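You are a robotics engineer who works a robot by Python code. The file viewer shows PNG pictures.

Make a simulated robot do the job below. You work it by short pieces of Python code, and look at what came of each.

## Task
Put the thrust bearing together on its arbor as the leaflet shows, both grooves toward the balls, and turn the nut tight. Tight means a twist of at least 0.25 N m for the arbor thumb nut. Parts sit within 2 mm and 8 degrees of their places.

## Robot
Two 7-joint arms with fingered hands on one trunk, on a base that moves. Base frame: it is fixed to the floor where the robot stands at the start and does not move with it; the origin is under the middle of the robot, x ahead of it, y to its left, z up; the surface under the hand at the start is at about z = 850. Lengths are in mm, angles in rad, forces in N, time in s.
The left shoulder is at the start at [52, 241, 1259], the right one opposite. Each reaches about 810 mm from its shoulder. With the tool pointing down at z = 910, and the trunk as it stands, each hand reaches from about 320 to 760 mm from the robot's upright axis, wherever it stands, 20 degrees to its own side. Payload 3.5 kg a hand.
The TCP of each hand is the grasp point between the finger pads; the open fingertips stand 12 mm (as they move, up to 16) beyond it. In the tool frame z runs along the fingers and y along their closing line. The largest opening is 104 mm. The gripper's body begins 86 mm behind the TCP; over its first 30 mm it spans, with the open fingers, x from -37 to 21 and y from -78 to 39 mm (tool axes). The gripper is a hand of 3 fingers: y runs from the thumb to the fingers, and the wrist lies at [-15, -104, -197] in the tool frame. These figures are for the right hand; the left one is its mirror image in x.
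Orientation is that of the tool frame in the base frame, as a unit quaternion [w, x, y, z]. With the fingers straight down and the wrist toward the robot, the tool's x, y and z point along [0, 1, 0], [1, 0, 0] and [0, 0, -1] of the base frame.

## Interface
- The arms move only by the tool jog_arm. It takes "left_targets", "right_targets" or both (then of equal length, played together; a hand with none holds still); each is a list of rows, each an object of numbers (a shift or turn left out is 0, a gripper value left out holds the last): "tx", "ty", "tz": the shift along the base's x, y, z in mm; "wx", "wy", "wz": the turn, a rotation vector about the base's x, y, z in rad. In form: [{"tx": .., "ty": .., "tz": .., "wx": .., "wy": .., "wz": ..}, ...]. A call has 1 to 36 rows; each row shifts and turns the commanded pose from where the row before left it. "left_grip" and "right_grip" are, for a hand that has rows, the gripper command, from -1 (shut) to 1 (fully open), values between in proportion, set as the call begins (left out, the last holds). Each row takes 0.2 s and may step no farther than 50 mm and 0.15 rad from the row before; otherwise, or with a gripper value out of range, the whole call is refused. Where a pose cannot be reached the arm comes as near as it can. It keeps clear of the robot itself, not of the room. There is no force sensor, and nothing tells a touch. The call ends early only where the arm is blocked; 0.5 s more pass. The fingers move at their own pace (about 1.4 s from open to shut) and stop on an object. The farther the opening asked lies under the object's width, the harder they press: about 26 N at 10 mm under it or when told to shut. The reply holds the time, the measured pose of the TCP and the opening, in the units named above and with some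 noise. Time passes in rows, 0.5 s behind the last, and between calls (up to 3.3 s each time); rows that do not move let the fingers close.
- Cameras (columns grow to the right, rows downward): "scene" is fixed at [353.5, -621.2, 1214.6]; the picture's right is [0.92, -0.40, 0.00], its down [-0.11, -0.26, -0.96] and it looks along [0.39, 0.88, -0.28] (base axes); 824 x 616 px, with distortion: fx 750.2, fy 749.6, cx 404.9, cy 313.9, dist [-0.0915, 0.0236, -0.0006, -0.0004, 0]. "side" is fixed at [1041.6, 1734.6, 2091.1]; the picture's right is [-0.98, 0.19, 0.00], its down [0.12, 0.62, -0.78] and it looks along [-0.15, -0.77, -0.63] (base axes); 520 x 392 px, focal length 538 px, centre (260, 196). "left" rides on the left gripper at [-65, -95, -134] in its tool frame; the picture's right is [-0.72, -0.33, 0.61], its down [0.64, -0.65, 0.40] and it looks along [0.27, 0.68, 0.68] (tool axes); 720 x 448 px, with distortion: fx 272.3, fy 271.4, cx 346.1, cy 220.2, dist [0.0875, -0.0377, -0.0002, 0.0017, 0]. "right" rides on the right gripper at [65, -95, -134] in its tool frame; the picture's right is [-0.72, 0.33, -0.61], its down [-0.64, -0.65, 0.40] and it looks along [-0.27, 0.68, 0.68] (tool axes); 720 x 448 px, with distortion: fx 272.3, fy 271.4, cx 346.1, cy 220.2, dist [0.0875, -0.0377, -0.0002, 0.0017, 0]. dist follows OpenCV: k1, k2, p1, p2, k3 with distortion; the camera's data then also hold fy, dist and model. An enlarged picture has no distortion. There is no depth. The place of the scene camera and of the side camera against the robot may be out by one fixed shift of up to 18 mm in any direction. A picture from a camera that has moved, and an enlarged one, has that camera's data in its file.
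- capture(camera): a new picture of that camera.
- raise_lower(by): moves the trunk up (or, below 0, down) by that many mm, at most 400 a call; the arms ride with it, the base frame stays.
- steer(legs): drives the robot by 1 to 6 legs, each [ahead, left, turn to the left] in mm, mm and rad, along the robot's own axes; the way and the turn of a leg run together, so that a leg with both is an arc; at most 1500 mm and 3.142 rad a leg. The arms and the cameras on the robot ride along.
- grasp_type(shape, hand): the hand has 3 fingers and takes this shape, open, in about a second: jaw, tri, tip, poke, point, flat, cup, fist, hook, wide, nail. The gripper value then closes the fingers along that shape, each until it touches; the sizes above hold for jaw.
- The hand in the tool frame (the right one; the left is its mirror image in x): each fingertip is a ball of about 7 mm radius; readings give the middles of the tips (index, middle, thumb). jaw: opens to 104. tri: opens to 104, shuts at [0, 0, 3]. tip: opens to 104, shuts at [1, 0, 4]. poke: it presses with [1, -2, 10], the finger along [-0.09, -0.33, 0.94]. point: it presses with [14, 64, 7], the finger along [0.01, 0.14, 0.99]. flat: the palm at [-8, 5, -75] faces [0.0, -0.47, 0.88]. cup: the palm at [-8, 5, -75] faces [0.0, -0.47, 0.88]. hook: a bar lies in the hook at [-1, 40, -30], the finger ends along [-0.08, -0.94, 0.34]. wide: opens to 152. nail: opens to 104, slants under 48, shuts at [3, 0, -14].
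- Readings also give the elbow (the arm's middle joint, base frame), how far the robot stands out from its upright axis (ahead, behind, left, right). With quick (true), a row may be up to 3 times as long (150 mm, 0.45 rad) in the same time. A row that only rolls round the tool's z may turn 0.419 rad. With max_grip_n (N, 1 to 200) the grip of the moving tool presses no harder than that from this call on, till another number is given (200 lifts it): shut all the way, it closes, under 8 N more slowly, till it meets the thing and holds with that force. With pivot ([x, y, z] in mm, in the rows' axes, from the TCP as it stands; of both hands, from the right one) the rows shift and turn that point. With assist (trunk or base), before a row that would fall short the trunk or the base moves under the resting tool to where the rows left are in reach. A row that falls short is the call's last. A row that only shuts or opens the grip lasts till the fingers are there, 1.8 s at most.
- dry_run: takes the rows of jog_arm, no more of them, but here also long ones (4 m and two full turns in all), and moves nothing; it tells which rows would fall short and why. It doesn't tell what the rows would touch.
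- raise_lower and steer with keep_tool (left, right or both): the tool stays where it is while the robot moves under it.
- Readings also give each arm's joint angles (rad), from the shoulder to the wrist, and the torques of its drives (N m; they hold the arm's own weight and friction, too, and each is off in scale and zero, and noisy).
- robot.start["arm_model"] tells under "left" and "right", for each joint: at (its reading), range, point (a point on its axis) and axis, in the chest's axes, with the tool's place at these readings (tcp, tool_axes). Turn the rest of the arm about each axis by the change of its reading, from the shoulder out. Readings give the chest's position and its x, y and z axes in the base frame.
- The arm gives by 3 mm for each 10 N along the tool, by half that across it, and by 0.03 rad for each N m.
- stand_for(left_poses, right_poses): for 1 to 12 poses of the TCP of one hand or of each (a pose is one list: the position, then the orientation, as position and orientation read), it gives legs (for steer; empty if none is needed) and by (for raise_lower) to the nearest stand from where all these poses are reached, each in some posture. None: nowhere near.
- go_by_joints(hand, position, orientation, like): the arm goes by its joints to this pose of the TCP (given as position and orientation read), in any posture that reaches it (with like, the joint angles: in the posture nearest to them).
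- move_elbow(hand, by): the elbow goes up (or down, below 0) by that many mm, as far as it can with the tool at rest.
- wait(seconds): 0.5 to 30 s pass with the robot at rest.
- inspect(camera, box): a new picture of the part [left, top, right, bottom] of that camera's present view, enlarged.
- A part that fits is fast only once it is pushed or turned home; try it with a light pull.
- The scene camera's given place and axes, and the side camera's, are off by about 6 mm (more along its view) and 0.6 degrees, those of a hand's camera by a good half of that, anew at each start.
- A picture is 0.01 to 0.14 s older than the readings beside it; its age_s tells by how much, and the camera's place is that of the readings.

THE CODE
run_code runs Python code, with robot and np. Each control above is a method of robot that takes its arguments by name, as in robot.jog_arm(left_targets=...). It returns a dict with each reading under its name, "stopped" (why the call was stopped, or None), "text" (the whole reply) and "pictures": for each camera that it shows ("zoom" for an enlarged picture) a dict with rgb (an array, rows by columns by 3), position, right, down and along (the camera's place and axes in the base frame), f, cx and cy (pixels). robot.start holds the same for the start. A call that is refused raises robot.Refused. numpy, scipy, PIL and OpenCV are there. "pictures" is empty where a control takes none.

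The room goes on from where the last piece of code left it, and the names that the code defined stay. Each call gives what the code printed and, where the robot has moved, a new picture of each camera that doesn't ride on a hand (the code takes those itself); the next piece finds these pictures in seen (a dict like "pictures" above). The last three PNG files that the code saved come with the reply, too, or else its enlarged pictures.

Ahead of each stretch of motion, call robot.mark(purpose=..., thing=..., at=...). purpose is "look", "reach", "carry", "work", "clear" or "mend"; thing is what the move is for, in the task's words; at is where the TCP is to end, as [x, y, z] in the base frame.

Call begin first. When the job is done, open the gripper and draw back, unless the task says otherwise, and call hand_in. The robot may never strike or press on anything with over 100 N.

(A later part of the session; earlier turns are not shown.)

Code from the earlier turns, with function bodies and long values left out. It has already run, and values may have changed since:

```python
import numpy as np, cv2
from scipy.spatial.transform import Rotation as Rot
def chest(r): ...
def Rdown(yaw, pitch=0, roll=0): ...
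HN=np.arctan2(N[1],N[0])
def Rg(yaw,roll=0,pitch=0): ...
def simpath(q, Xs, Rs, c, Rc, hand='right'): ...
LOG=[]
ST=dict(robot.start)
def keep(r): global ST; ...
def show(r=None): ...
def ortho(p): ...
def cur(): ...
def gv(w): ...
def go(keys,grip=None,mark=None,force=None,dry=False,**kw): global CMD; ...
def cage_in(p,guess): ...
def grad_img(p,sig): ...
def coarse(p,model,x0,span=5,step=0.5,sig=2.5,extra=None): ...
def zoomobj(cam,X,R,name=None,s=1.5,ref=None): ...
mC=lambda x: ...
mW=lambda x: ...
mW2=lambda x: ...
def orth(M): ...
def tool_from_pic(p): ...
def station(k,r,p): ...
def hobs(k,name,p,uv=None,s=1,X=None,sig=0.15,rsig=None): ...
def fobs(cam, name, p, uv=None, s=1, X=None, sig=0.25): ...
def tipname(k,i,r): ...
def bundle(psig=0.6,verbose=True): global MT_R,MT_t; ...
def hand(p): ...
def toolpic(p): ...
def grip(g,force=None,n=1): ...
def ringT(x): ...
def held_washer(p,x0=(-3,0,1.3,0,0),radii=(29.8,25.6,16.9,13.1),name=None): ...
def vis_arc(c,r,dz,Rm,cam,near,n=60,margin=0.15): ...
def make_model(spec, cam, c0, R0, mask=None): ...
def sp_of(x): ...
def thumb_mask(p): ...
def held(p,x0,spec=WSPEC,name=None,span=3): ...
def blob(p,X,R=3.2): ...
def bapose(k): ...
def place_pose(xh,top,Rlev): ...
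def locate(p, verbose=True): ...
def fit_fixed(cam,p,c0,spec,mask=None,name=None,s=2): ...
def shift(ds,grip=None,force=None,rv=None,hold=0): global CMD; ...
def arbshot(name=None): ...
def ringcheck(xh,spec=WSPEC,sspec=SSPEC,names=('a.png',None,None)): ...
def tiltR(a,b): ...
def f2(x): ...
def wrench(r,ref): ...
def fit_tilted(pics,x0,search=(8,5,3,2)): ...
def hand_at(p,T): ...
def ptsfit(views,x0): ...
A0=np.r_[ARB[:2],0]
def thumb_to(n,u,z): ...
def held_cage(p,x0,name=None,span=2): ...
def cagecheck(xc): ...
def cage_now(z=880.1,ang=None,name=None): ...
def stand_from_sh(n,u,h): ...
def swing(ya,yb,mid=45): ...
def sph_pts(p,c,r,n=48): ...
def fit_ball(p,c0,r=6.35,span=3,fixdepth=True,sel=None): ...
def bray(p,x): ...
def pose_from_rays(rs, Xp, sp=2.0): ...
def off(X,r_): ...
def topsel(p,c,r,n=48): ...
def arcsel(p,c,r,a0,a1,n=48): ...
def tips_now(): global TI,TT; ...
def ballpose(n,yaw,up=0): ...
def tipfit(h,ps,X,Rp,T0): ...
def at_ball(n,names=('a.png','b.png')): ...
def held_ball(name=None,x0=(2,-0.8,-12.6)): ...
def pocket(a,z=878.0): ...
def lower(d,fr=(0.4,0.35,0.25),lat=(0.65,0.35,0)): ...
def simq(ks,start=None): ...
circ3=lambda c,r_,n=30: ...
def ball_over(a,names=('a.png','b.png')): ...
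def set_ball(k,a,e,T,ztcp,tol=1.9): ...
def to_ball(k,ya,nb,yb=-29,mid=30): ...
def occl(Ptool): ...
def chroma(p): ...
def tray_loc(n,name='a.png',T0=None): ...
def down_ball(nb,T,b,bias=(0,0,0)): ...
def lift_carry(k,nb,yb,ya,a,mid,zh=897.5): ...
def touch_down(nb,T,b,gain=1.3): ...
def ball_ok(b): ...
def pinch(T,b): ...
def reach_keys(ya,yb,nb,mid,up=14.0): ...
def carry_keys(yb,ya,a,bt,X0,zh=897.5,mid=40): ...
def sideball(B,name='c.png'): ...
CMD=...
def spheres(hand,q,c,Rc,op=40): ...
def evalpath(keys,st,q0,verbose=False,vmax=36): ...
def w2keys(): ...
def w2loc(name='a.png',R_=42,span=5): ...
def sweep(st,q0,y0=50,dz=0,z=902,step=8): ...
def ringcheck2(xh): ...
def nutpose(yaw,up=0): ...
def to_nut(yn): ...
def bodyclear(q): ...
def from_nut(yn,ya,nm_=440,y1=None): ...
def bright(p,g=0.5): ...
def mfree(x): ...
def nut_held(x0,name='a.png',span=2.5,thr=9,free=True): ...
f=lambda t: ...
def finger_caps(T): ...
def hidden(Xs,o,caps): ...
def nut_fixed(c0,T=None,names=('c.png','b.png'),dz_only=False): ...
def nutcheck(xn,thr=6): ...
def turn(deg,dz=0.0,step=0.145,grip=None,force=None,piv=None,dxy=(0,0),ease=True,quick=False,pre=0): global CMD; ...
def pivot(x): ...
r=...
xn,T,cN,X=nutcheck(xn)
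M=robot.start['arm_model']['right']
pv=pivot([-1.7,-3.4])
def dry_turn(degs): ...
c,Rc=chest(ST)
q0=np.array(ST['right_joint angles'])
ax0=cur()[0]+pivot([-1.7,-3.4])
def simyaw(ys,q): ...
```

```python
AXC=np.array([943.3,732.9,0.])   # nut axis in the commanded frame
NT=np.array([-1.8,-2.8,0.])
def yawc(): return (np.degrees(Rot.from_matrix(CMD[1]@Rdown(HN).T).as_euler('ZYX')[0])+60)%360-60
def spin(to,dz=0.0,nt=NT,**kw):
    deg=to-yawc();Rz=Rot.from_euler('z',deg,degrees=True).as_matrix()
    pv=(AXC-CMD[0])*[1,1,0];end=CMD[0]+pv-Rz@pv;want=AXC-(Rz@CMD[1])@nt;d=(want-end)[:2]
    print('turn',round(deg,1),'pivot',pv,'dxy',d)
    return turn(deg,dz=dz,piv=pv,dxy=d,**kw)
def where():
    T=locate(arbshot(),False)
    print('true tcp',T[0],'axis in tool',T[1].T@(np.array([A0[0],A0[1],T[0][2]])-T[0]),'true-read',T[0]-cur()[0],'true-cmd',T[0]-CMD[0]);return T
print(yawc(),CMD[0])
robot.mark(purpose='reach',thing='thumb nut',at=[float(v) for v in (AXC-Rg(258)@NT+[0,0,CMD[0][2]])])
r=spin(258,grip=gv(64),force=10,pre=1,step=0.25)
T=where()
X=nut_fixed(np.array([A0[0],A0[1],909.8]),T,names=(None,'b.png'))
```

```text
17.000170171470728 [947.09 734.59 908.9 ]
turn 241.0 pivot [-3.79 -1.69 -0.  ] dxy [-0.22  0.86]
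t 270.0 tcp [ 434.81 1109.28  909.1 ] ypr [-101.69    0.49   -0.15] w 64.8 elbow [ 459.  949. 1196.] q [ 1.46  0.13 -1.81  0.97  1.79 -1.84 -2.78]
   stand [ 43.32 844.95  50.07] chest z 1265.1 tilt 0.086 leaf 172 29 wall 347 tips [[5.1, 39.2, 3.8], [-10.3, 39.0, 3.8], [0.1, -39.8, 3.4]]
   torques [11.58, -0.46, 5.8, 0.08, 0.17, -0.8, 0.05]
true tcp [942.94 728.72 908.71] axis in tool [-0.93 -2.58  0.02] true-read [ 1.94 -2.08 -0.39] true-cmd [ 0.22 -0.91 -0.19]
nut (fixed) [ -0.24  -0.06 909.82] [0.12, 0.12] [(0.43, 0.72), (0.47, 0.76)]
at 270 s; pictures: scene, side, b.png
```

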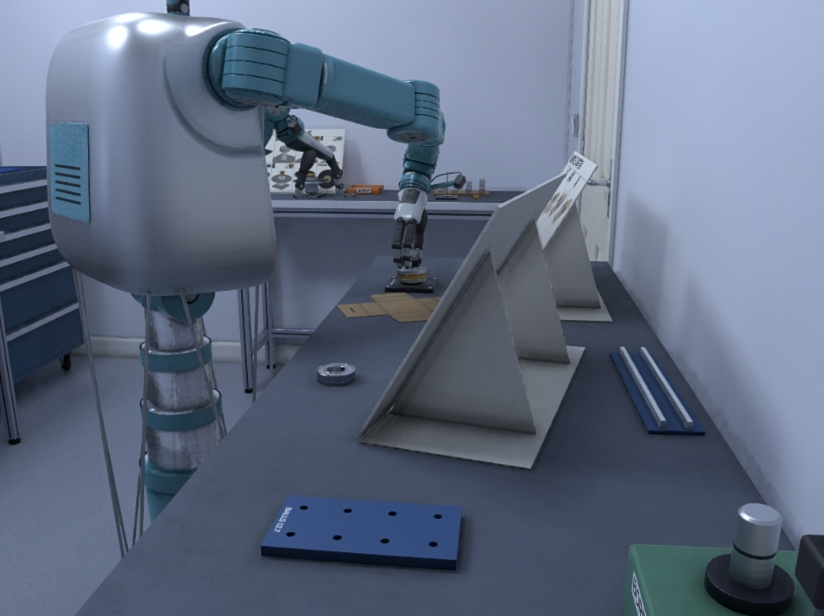

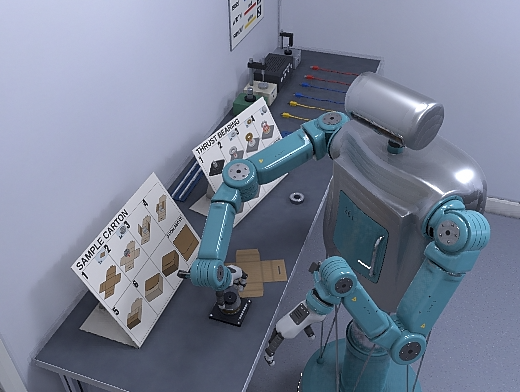

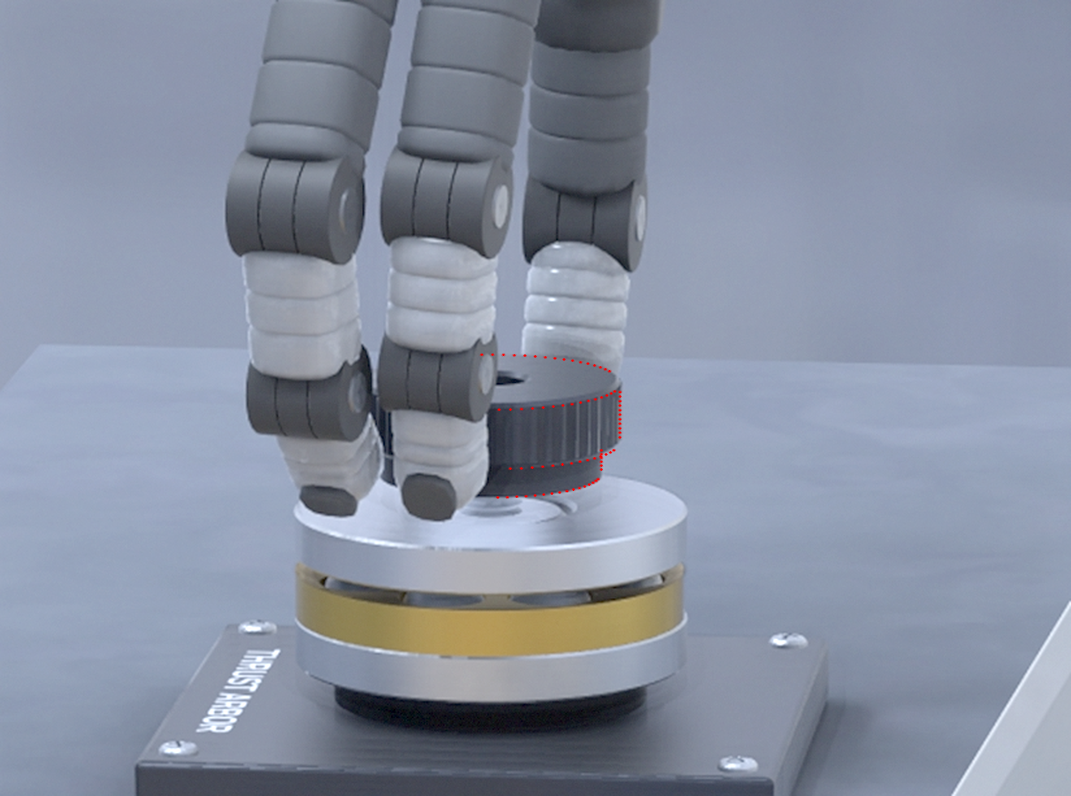

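```python
robot.mark(purpose='work',thing='thumb nut',at=[float(v) for v in (AXC-Rg(4)@NT+[0,0,CMD[0][2]-1.06])])
r=spin(4,dz=-254/240,grip=-1,force=10,pre=4,step=0.21)
T=where()
X=nut_fixed(np.array([A0[0],A0[1],908.75]),T,names=('c.png','b.png'))
```

```text
turn -254.0 pivot [ 0.58  3.28 -0.  ] dxy [0. 0.]
t 276.8 tcp [ 439.25 1114.71  909.  ] ypr [4.11 0.52 0.25] w 31.9 elbow [ 488.  856. 1114.] q [ 1.1   0.41 -1.44  1.82  0.5  -1.93  2.05]
   stand [ 43.32 844.95  50.07] chest z 1265.5 tilt 0.085 leaf 139 24 wall 340 tips [[5.6, 21.1, 4.8], [-12.3, 20.6, 4.6], [-0.9, -27.1, 3.6]]
   torques [10.64, -0.9, 9.22, 2.42, -1.31, 0.42, 0.18]
true tcp [947.25 732.   908.1 ] axis in tool [-2.12 -2.58  0.02] true-read [-0.35 -1.2  -0.9 ] true-cmd [ 0.64 -1.24  0.26]
nut (fixed) [ -0.01  -0.03 908.73] [0.11, 0.11] [(0.47, 0.82), (0.53, 0.85)]
at 277 s; pictures: scene, side, c.png, b.png
```

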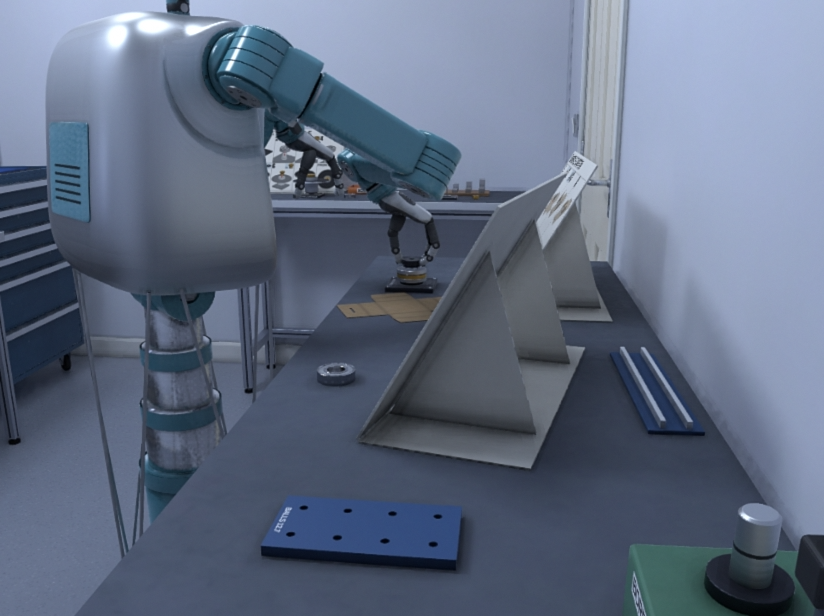

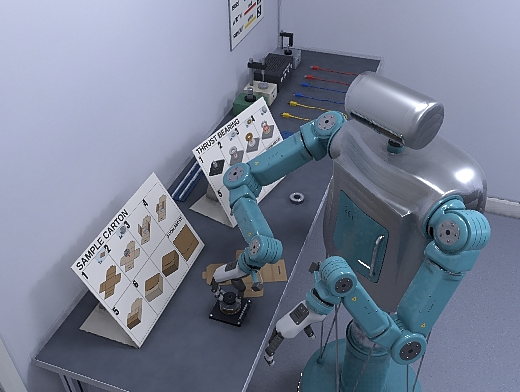

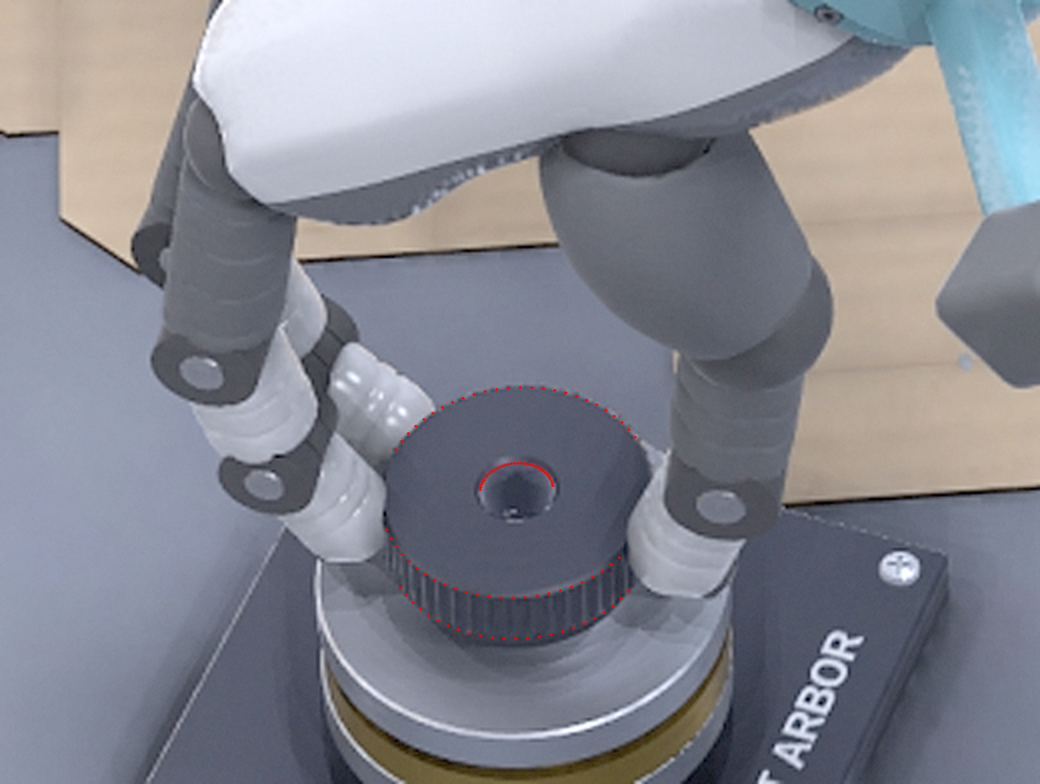

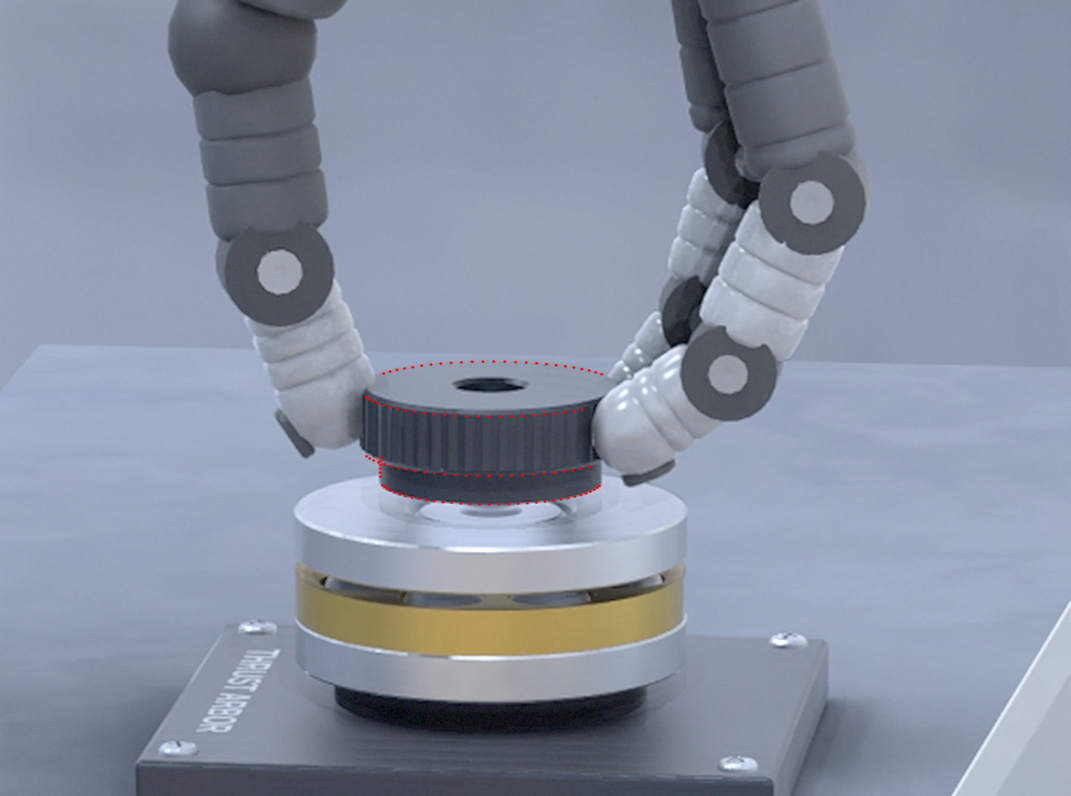

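```python
ztop=908.74
def cycle(y0=258,y1=4,force=10):
    global ztop
    robot.mark(purpose='reach',thing='thumb nut',at=[float(v) for v in (AXC-Rg(y0)@NT+[0,0,CMD[0][2]])])
    r=spin(y0,grip=gv(64),force=force,pre=1,step=0.25)
    if r['stopped']: return False
    T=where();a=T[1].T@(np.array([A0[0],A0[1],T[0][2]])-T[0])
    if np.linalg.norm(a[:2]-NT[:2])>2.2 or abs(T[0][2]-(ztop-1))>1.5: print('off');return False
    dz=-(y0-y1)/240
    robot.mark(purpose='work',thing='thumb nut',at=[float(v) for v in (AXC-Rg(y1)@NT+[0,0,CMD[0][2]+dz])])
    r=spin(y1,dz=dz,grip=-1,force=force,pre=4,step=0.21)
    if r['stopped']: return False
    T=where();X=nut_fixed(np.array([A0[0],A0[1],ztop+dz]),T,names=('c.png','b.png'))
    ok=abs(X[2]-(ztop+dz))<0.25;ztop=X[2];return ok
for k in range(2):
    if not cycle(): print('halt');break
```

```text
turn 254.0 pivot [-3.31 -0.35 -0.  ] dxy [0. 0.]
t 282.3 tcp [ 436.34 1110.42  909.2 ] ypr [-101.69    0.51   -0.26] w 63.3 elbow [ 457.  950. 1198.] q [ 1.46  0.13 -1.81  0.96  1.79 -1.84 -2.79]
   stand [ 43.32 844.95  50.07] chest z 1265.4 tilt 0.085 leaf 171 29 wall 345 tips [[5.1, 38.4, 4.1], [-11.3, 39.0, 3.6], [-0.1, -40.0, 2.4]]
   torques [12.4, -0.37, 5.39, 0.3, 0.06, -0.85, 0.03]
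true tcp [944.24 727.99 908.92] axis in tool [-2.39 -2.23  0.02] true-read [ 1.34 -3.01 -0.28] true-cmd [ 1.52 -1.63  1.08]
turn -254.0 pivot [ 0.58  3.28 -0.  ] dxy [0. 0.]
t 289.6 tcp [ 436.42 1114.19  909.7 ] ypr [3.69 0.57 0.09] w 32.4 elbow [ 494.  865. 1126.] q [ 1.15  0.41 -1.5   1.81  0.56 -1.92  2.11]
   stand [ 43.32 844.95  50.07] chest z 1264.0 tilt 0.086 leaf 140 24 wall 336 tips [[6.5, 20.1, 4.3], [-10.8, 21.1, 3.2], [0.4, -26.5, 3.3]]
   torques [9.81, -1.0, 7.23, 2.64, -0.46, 0.11, -0.01]
true tcp [947.22 732.39 907.99] axis in tool [-2.49 -2.34  0.03] true-read [ 2.32 -1.81 -1.71] true-cmd [ 0.61 -0.86  1.2 ]
nut (fixed) [ -0.1   -0.01 907.66] [0.09, 0.09] [(0.45, 0.81), (0.53, 0.83)]
turn 254.0 pivot [-3.31 -0.35 -0.  ] dxy [0. 0.]
t 295.3 tcp [ 437.55 1108.58  911.2 ] ypr [-102.05    0.47   -0.04] w 63.4 elbow [ 460.  948. 1204.] q [ 1.49  0.13 -1.85  0.97  1.83 -1.82 -2.78]
   stand [ 43.32 844.95  50.07] chest z 1264.0 tilt 0.086 leaf 170 29 wall 345 tips [[7.0, 39.2, 3.9], [-10.6, 39.1, 4.7], [0.0, -40.6, 3.1]]
   torques [11.7, 0.25, 5.79, 0.09, 0.28, -0.62, 0.05]
true tcp [944.33 727.37 909.33] axis in tool [-2.88 -2.62  0.03] true-read [ 1.33 -1.43 -1.87] true-cmd [ 1.61 -2.25  2.54]
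off
halt
at 295 s; pictures: scene, side, c.png, b.png
```

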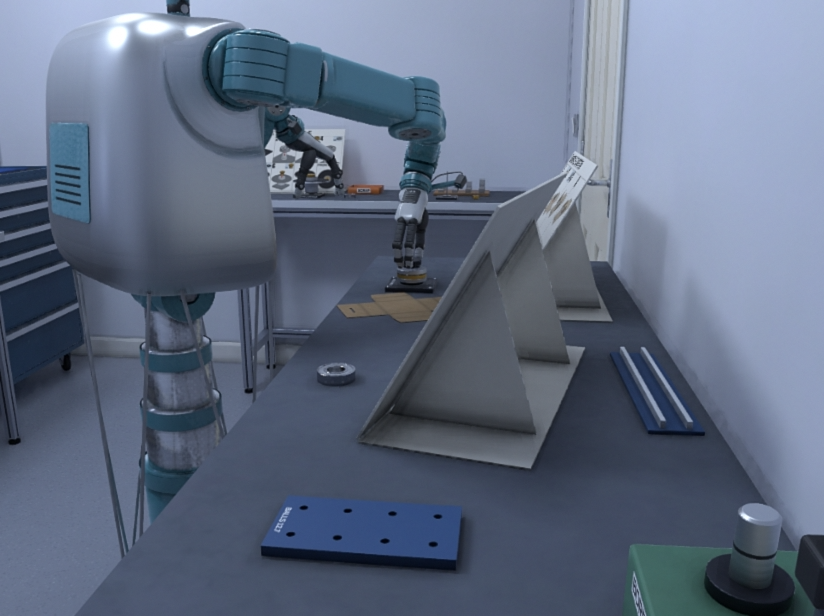

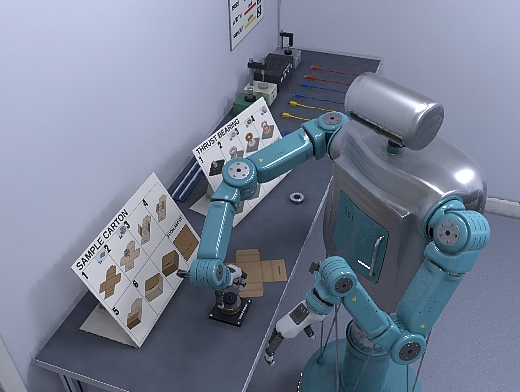

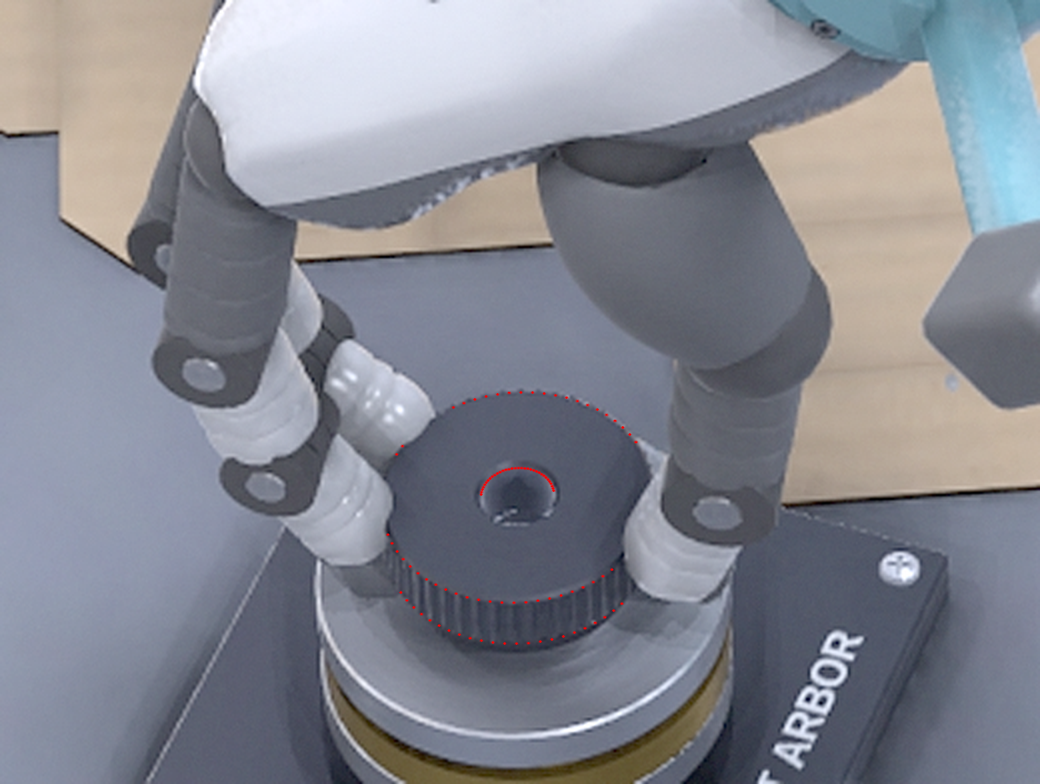

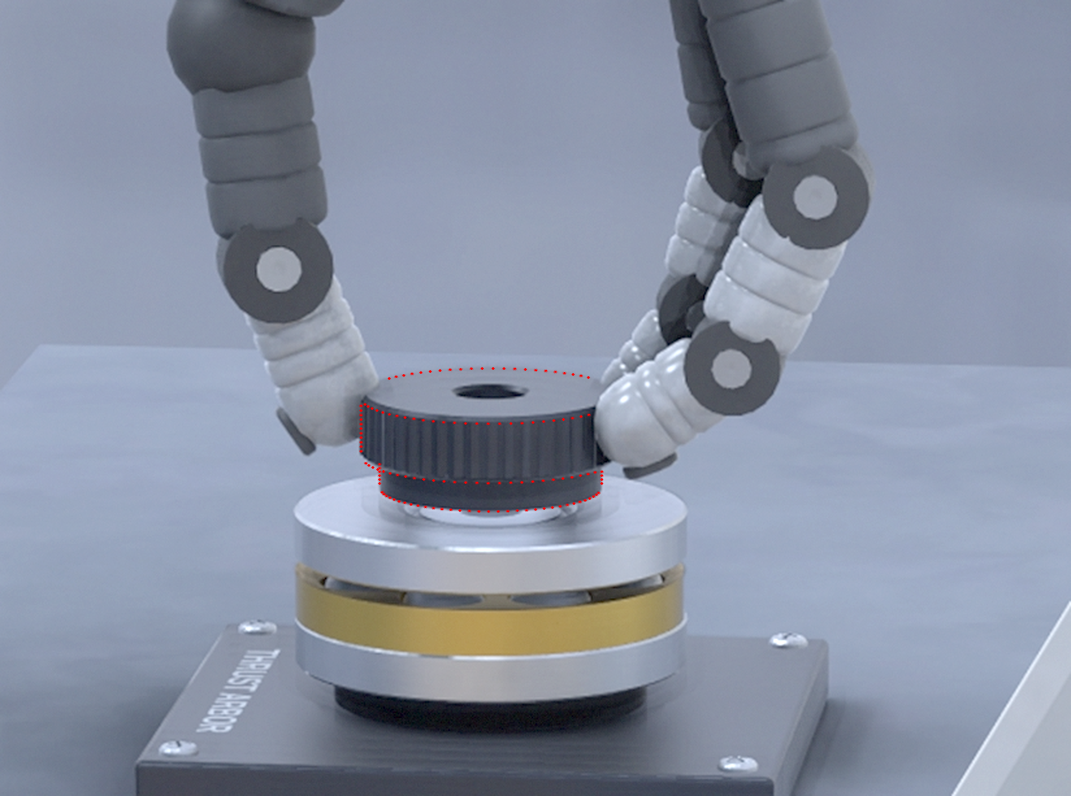

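```python
def stroke(T,y1=4,force=10,step=0.21,zoff=-1.0,npre=4):
    # close on the nut (correcting the hand's place meanwhile) and turn clockwise to y1
    global CMD,AXC
    AXC=np.array([A0[0],A0[1],0.]);y0=yawc();deg=y1-y0
    want=AXC-CMD[1]@NT+[0,0,ztop+zoff];d=want-T[0];d=np.where(np.abs(d)>0.3,d,0);P=T[0]+d
    pv=(AXC-P)*[1,1,0];dz=deg/240
    n=int(np.ceil(abs(np.radians(deg))/step+1));w=np.ones(n);w[0]=w[-1]=0.5;w/=w.sum()
    rows=[dict(tx=float(d[0]),ty=float(d[1]),tz=float(d[2]))]+[{'tx':0.0}]*(npre-1)+[dict(tz=float(dz*k),wz=float(np.radians(deg)*k)) for k in w]
    Rz=Rot.from_euler('z',deg,degrees=True).as_matrix();end=P+pv-Rz@pv+[0,0,dz]
    print('corr',d,'pivot',pv,'turn',deg)
    robot.mark(purpose='work',thing='thumb nut',at=[float(v) for v in end])
    r=keep(robot.jog_arm(right_targets=rows,right_grip=-1,max_grip_n=force,pivot=[float(v) for v in pv]))
    CMD=(end,Rz@CMD[1]);show();print('   torques',r['right_joint torques']);return r,dz
def windback(y0=258,dz=0.0,force=10):
    robot.mark(purpose='reach',thing='thumb nut',at=[float(v) for v in (AXC-Rg(y0)@NT+[0,0,CMD[0][2]+dz])])
    return spin(y0,dz=dz,grip=gv(64),force=force,pre=1,step=0.25)
T=where()
r,dz=stroke(T)
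T=where();X=nut_fixed(np.array([A0[0],A0[1],ztop+dz]),T,names=('c.png','b.png'));ztop=X[2]
```

```text
true tcp [944.33 727.38 909.33] axis in tool [-2.88 -2.61  0.03] true-read [ 1.33 -1.42 -1.87] true-cmd [ 1.61 -2.25  2.55]
corr [-0.91  0.6  -2.68] pivot [ 0.58  3.28 -0.  ] turn -254.0
t 301.1 tcp [ 437.31 1113.67  905.9 ] ypr [3.85 0.37 0.45] w 30.3 elbow [ 496.  865. 1137.] q [ 1.19  0.42 -1.55  1.82  0.59 -1.88  2.15]
   stand [ 43.32 844.95  50.07] chest z 1264.4 tilt 0.086 leaf 139 24 wall 333 tips [[6.1, 20.4, 4.0], [-11.0, 20.4, 4.0], [0.3, -27.0, 2.8]]
   torques [9.76, -1.87, 9.08, 2.89, -0.49, 0.51, 0.13]
true tcp [946.97 732.1  905.65] axis in tool [-2.09 -2.27  0.01] true-read [ 1.57 -1.2  -0.25] true-cmd [-0.34  0.5   0.06]
nut (fixed) [ -0.12  -0.01 906.78] [0.09, 0.09] [(0.48, 0.81), (0.52, 0.84)]
at 301 s; pictures: scene, side, c.png, b.png
```

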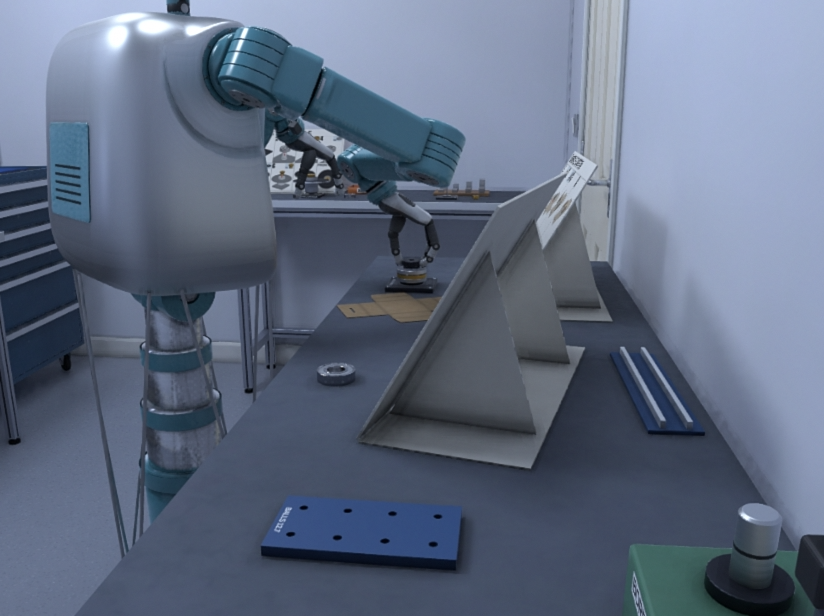

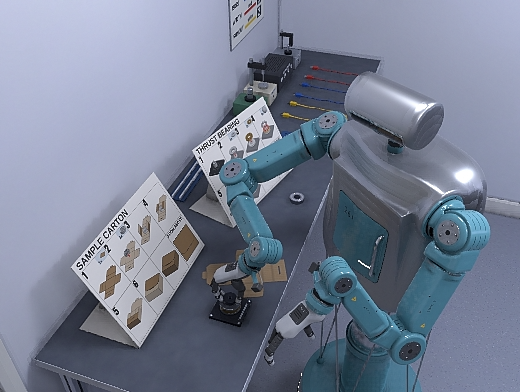

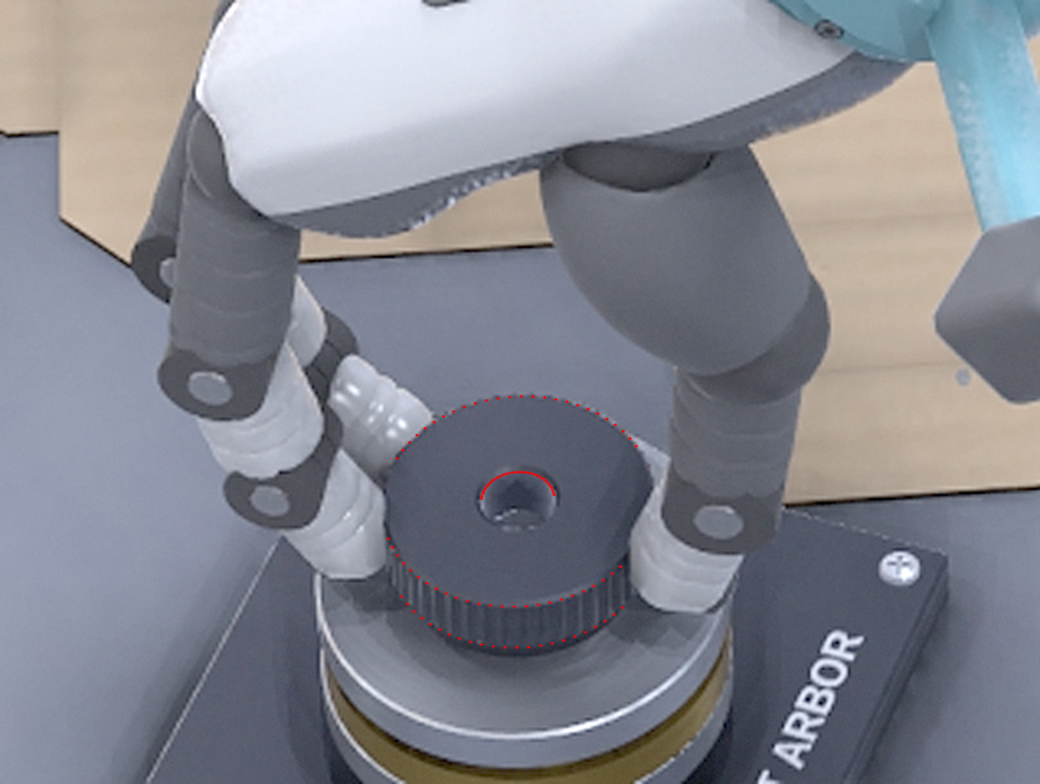

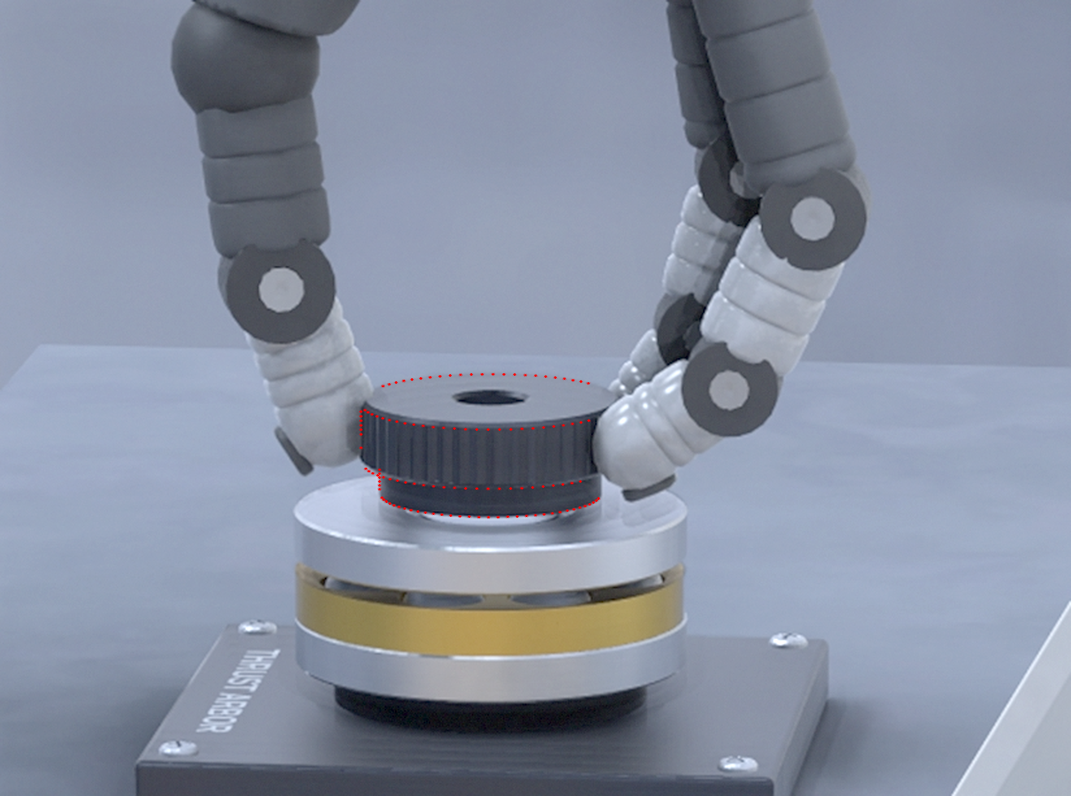

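```python
r=windback(258,dz=-0.5)
T=where();X=nut_fixed(np.array([A0[0],A0[1],ztop]),T,names=(None,'b.png'))
```

```text
turn 254.0 pivot [-3.31 -0.35 -0.  ] dxy [0. 0.]
t 306.9 tcp [ 434.28 1109.78  907.  ] ypr [-102.05    0.55    0.21] w 64.6 elbow [ 455.  952. 1209.] q [ 1.51  0.11 -1.93  0.96  1.89 -1.78 -2.79]
   stand [ 43.32 844.95  50.07] chest z 1265.3 tilt 0.085 leaf 171 29 wall 347 tips [[5.8, 38.1, 3.9], [-11.0, 38.7, 4.0], [-0.3, -39.6, 2.6]]
   torques [11.65, 0.45, 5.79, -0.39, 0.23, -0.74, 0.05]
true tcp [942.77 728.76 905.71] axis in tool [-0.79 -2.66  0.02] true-read [ 1.97 -2.74 -1.29] true-cmd [-0.65  0.79  0.61]
nut (fixed) [ -0.21  -0.02 906.78] [0.23, 0.23] [(0.38, 0.79), (0.49, 0.79)]
at 307 s; pictures: scene, side, b.png
```

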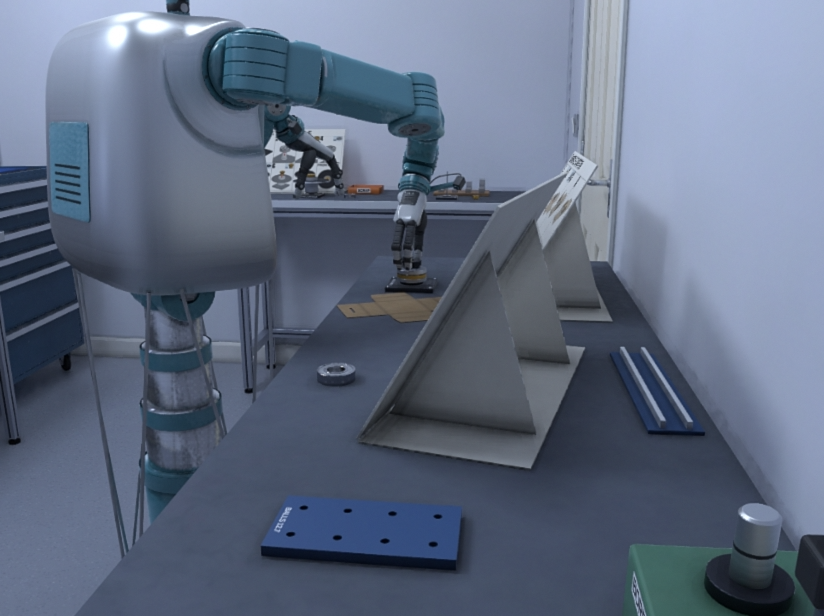

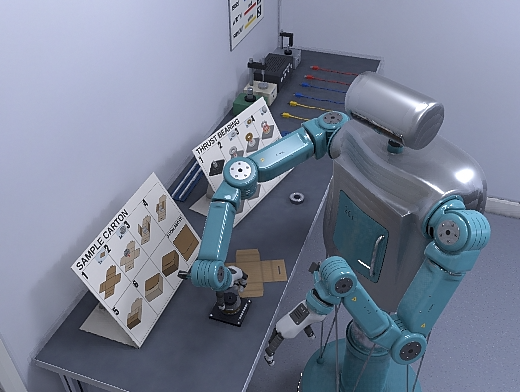

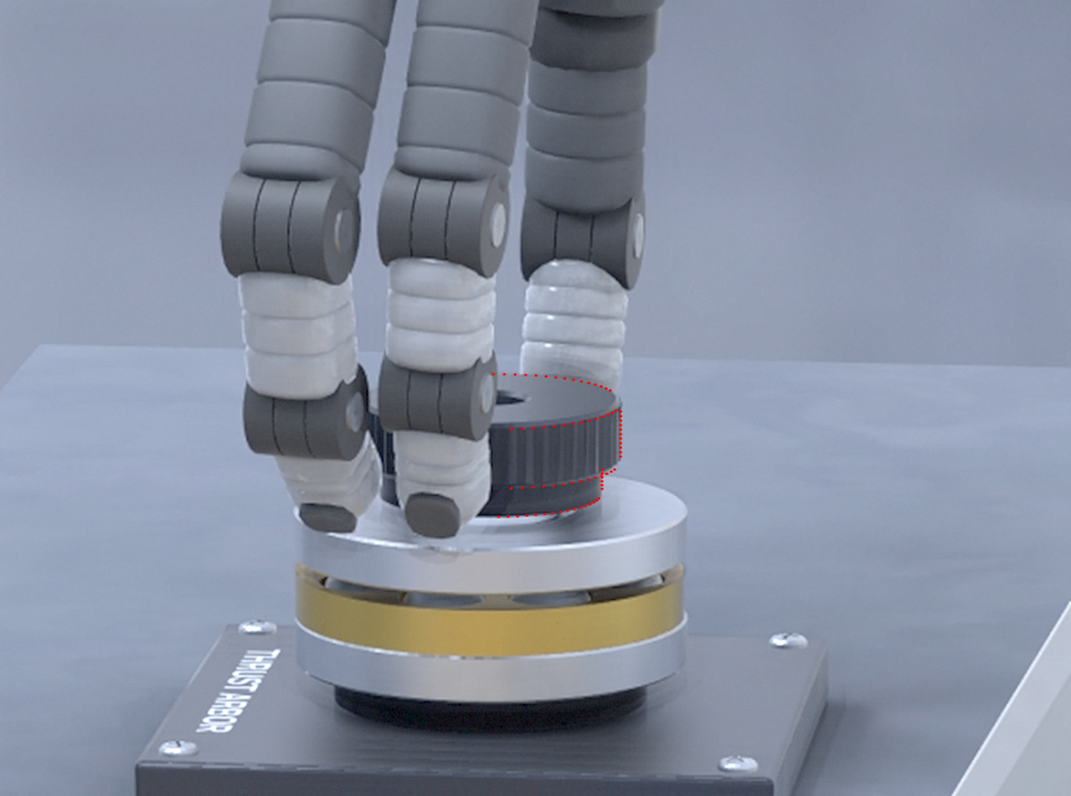

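```python
c,Rc=chest(ST);q0=np.array(ST['right_joint angles']);ax0=cur()[0]+pivot([-1.7,-2.8])
q1=simyaw(np.arange(250,-12,-14),q0)
pv=pivot([-1.7,-2.8]);dry_turn([-262]);print(ST["right joints allow a turn about the tool's z of"])
for r_ in LOG[-9:]: print(r_['t'],r_['right_joint angles'],r_['right_joint torques'])
```

```text
250 [ 1.5   0.12 -1.91  0.93  1.94 -1.77 -2.7 ] 0.0 leaf 162 29 elbow [ 458.  951. 1206.]
236 [ 1.48  0.17 -1.87  0.92  2.01 -1.73 -2.52] 0.0 leaf 148 29 elbow [ 467.  942. 1202.]
222 [ 1.47  0.23 -1.84  0.95  2.08 -1.66 -2.34] 0.0 leaf 141 29 elbow [ 480.  928. 1200.]
208 [ 1.46  0.31 -1.81  1.01  2.14 -1.55 -2.14] 0.0 leaf 140 29 elbow [ 495.  910. 1200.]
194 [ 1.46  0.4  -1.79  1.11  2.17 -1.41 -1.94] 0.0 leaf 146 29 elbow [ 510.  888. 1200.]
180 [ 1.46  0.49 -1.79  1.23  2.19 -1.25 -1.73] 0.0 leaf 148 19 elbow [ 524.  864. 1202.]
166 [ 1.46  0.58 -1.8   1.35  2.17 -1.07 -1.52] 0.0 leaf 147 19 elbow [ 535.  840. 1205.]
152 [ 1.48  0.65 -1.84  1.48  2.13 -0.88 -1.27] 0.0 leaf 144 18 elbow [ 544.  819. 1211.]
138 [ 1.53  0.71 -1.92  1.61  2.02 -0.67 -0.97] 0.0 leaf 141 18 elbow [ 550.  804. 1223.]
124 [ 1.62  0.73 -2.05  1.73  1.8  -0.47 -0.53] 0.0 leaf 147 18 elbow [ 553.  798. 1240.]
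110 [ 1.54  0.78 -1.96  1.83  1.27 -0.5   0.12] 0.0 leaf 133 18 elbow [ 555.  781. 1225.]
96 [ 1.41  0.81 -1.81  1.92  0.89 -0.67  0.59] 0.0 leaf 120 18 elbow [ 553.  770. 1202.]
82 [ 1.32  0.8  -1.72  1.98  0.67 -0.86  0.94] 0.0 leaf 115 18 elbow [ 548.  769. 1184.]
68 [ 1.27  0.76 -1.67  2.02  0.54 -1.08  1.22] 0.0 leaf 114 18 elbow [ 543.  778. 1170.]
54 [ 1.23  0.7  -1.63  2.03  0.47 -1.29  1.45] 0.0 leaf 117 18 elbow [ 536.  794. 1158.]
40 [ 1.2   0.62 -1.6   2.    0.46 -1.5   1.65] 0.0 leaf 124 18 elbow [ 526.  813. 1146.]
26 [ 1.17  0.54 -1.56  1.95  0.47 -1.68  1.83] 0.0 leaf 135 18 elbow [ 513.  832. 1135.]
12 [ 1.13  0.45 -1.51  1.87  0.49 -1.85  1.99] 0.0 leaf 141 24 elbow [ 499.  851. 1124.]
-2 [ 1.1   0.37 -1.44  1.77  0.52 -1.98  2.15] 0.0 leaf 140 24 elbow [ 483.  868. 1114.]
[-262] every row is in reach
right fingertips at the last pose, as now bent (base frame): [[981.0, 716.0, 902.0], [971.0, 703.0, 902.0], [912.0, 757.0, 903.0]]
[2.269, -0.349]
261.8 [1.323, 0.675, -1.581, 1.484, 1.932, -1.011, -1.183] [9.9, 0.04, 9.15, 2.47, 1.56, 0.4, 0.16]
264.8 [1.073, 0.483, -1.429, 1.909, 0.426, -1.819, 1.862] [10.01, -0.4, 9.09, 2.81, -1.58, 0.98, 0.2]
270.0 [1.461, 0.133, -1.808, 0.97, 1.787, -1.843, -2.78] [11.58, -0.46, 5.8, 0.08, 0.17, -0.8, 0.05]
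276.8 [1.096, 0.414, -1.436, 1.822, 0.497, -1.932, 2.054] [10.64, -0.9, 9.22, 2.42, -1.31, 0.42, 0.18]
282.3 [1.463, 0.131, -1.815, 0.963, 1.791, -1.841, -2.787] [12.4, -0.37, 5.39, 0.3, 0.06, -0.85, 0.03]
289.6 [1.154, 0.41, -1.499, 1.815, 0.559, -1.916, 2.107] [9.81, -1.0, 7.23, 2.64, -0.46, 0.11, -0.01]
295.3 [1.485, 0.133, -1.854, 0.974, 1.829, -1.82, -2.784] [11.7, 0.25, 5.79, 0.09, 0.28, -0.62, 0.05]
301.1 [1.187, 0.419, -1.548, 1.82, 0.588, -1.883, 2.145] [9.76, -1.87, 9.08, 2.89, -0.49, 0.51, 0.13]
306.9 [1.508, 0.112, -1.93, 0.965, 1.887, -1.777, -2.791] [11.65, 0.45, 5.79, -0.39, 0.23, -0.74, 0.05]
at 307 s; pictures: scene, side
```

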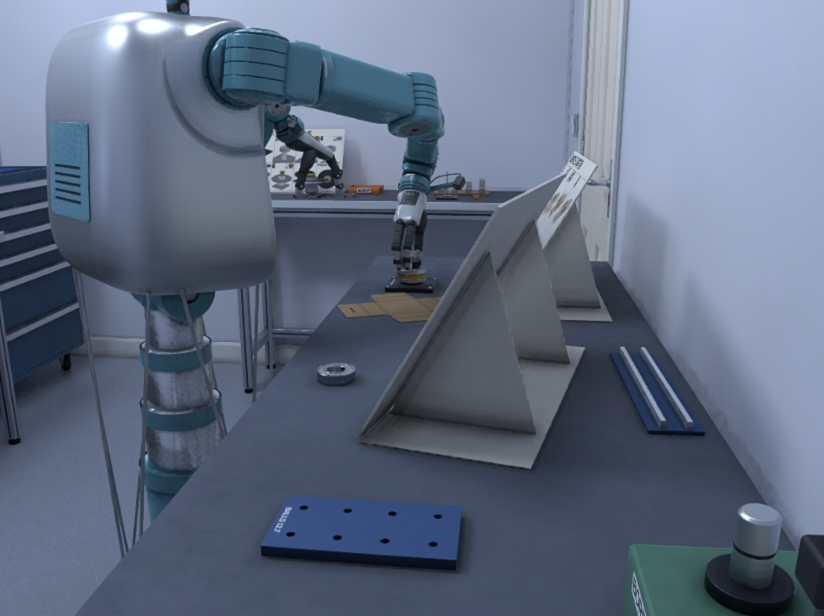

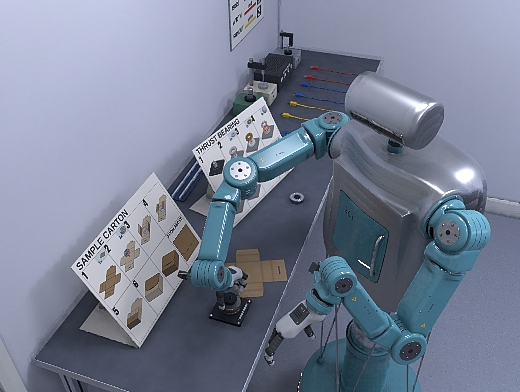

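```python
robot.mark(purpose='reach',thing='thumb nut',at=[float(v) for v in cur()[0]])
r=keep(robot.move_elbow(hand='right',by=-22));show();print(r["right joints allow a turn about the tool's z of"])
T=where()
```

```text
t 307.7 tcp [ 434.17 1109.36  906.9 ] ypr [-102.16    0.45    0.07] w 64.6 elbow [ 455.  948. 1190.] q [ 1.43  0.13 -1.76  0.96  1.74 -1.86 -2.77]
   stand [ 43.32 844.95  50.07] chest z 1265.3 tilt 0.085 leaf 171 29 wall 347 tips [[5.8, 38.1, 3.9], [-11.0, 38.7, 4.0], [-0.3, -39.6, 2.6]]
Traceback (most recent call last):
  File "code190", line 2, in <module>
    r=keep(robot.move_elbow(hand='right',by=-22));show();print(r["right joints allow a turn about the tool's z of"])
                                                               ~^^^^^^^^^^^^^^^^^^^^^^^^^^^^^^^^^^^^^^^^^^^^^^^^^^^
KeyError: "right joints allow a turn about the tool's z of"
at 308 s; pictures: scene, side
```

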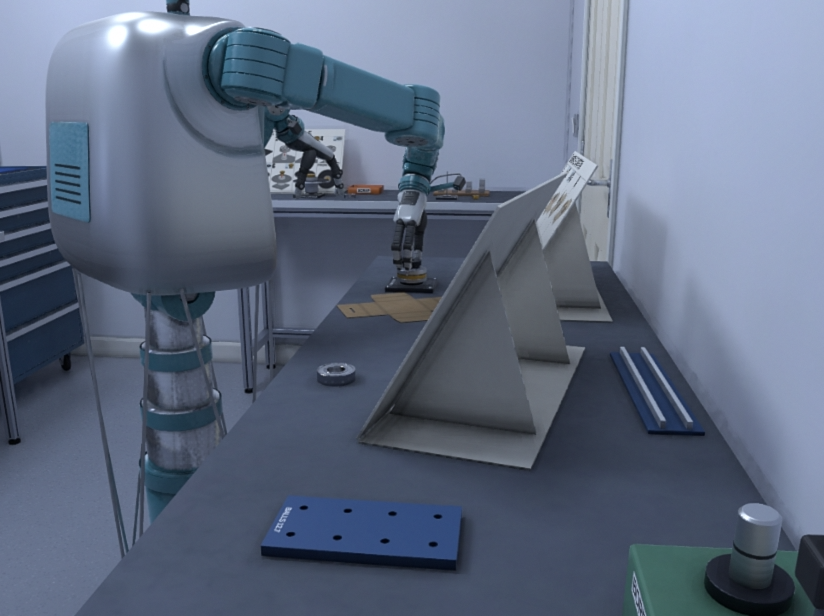

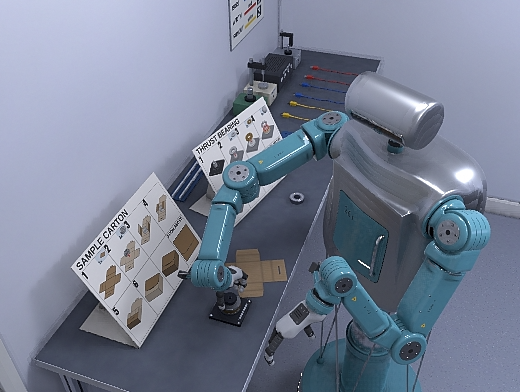

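```python
T=where()
r,dz=stroke(T,y1=2,force=12,step=0.19,zoff=-0.8)
T=where();X=nut_fixed(np.array([A0[0],A0[1],ztop+dz]),T,names=('c.png','b.png'));print('expected',ztop+dz);ztop=X[2]
print(r["right joints allow a turn about the tool's z of"])
```

```text
true tcp [942.27 728.61 905.63] axis in tool [-0.54 -3.11  0.02] true-read [ 1.77 -2.59 -1.27] true-cmd [-1.15  0.63  0.54]
corr [ 1.15 -0.63  0.34] pivot [ 0.58  3.28 -0.  ] turn -256.0
t 313.9 tcp [ 436.9  1115.53  906.6 ] ypr [1.85 0.52 0.24] w 32.9 elbow [ 476.  853. 1090.] q [ 0.99  0.38 -1.31  1.8   0.4  -2.    1.99]
   stand [ 43.32 844.95  50.07] chest z 1264.9 tilt 0.085 leaf 139 24 wall 355 tips [[5.5, 22.1, 4.5], [-10.8, 21.2, 4.1], [-1.1, -27.2, 3.0]]
   torques [10.65, 0.17, 7.86, 2.17, -1.5, -0.34, 0.11]
true tcp [946.39 732.21 905.03] axis in tool [-2.   -1.63  0.02] true-read [ 0.39 -2.89 -1.57] true-cmd [-0.93  0.73  0.13]
nut (fixed) [ -0.04  -0.05 905.82] [0.13, 0.13] [(0.48, 0.83), (0.46, 0.76)]
expected 905.7135948460796
[1.047, -4.712]
at 314 s; pictures: scene, side, c.png, b.png
```

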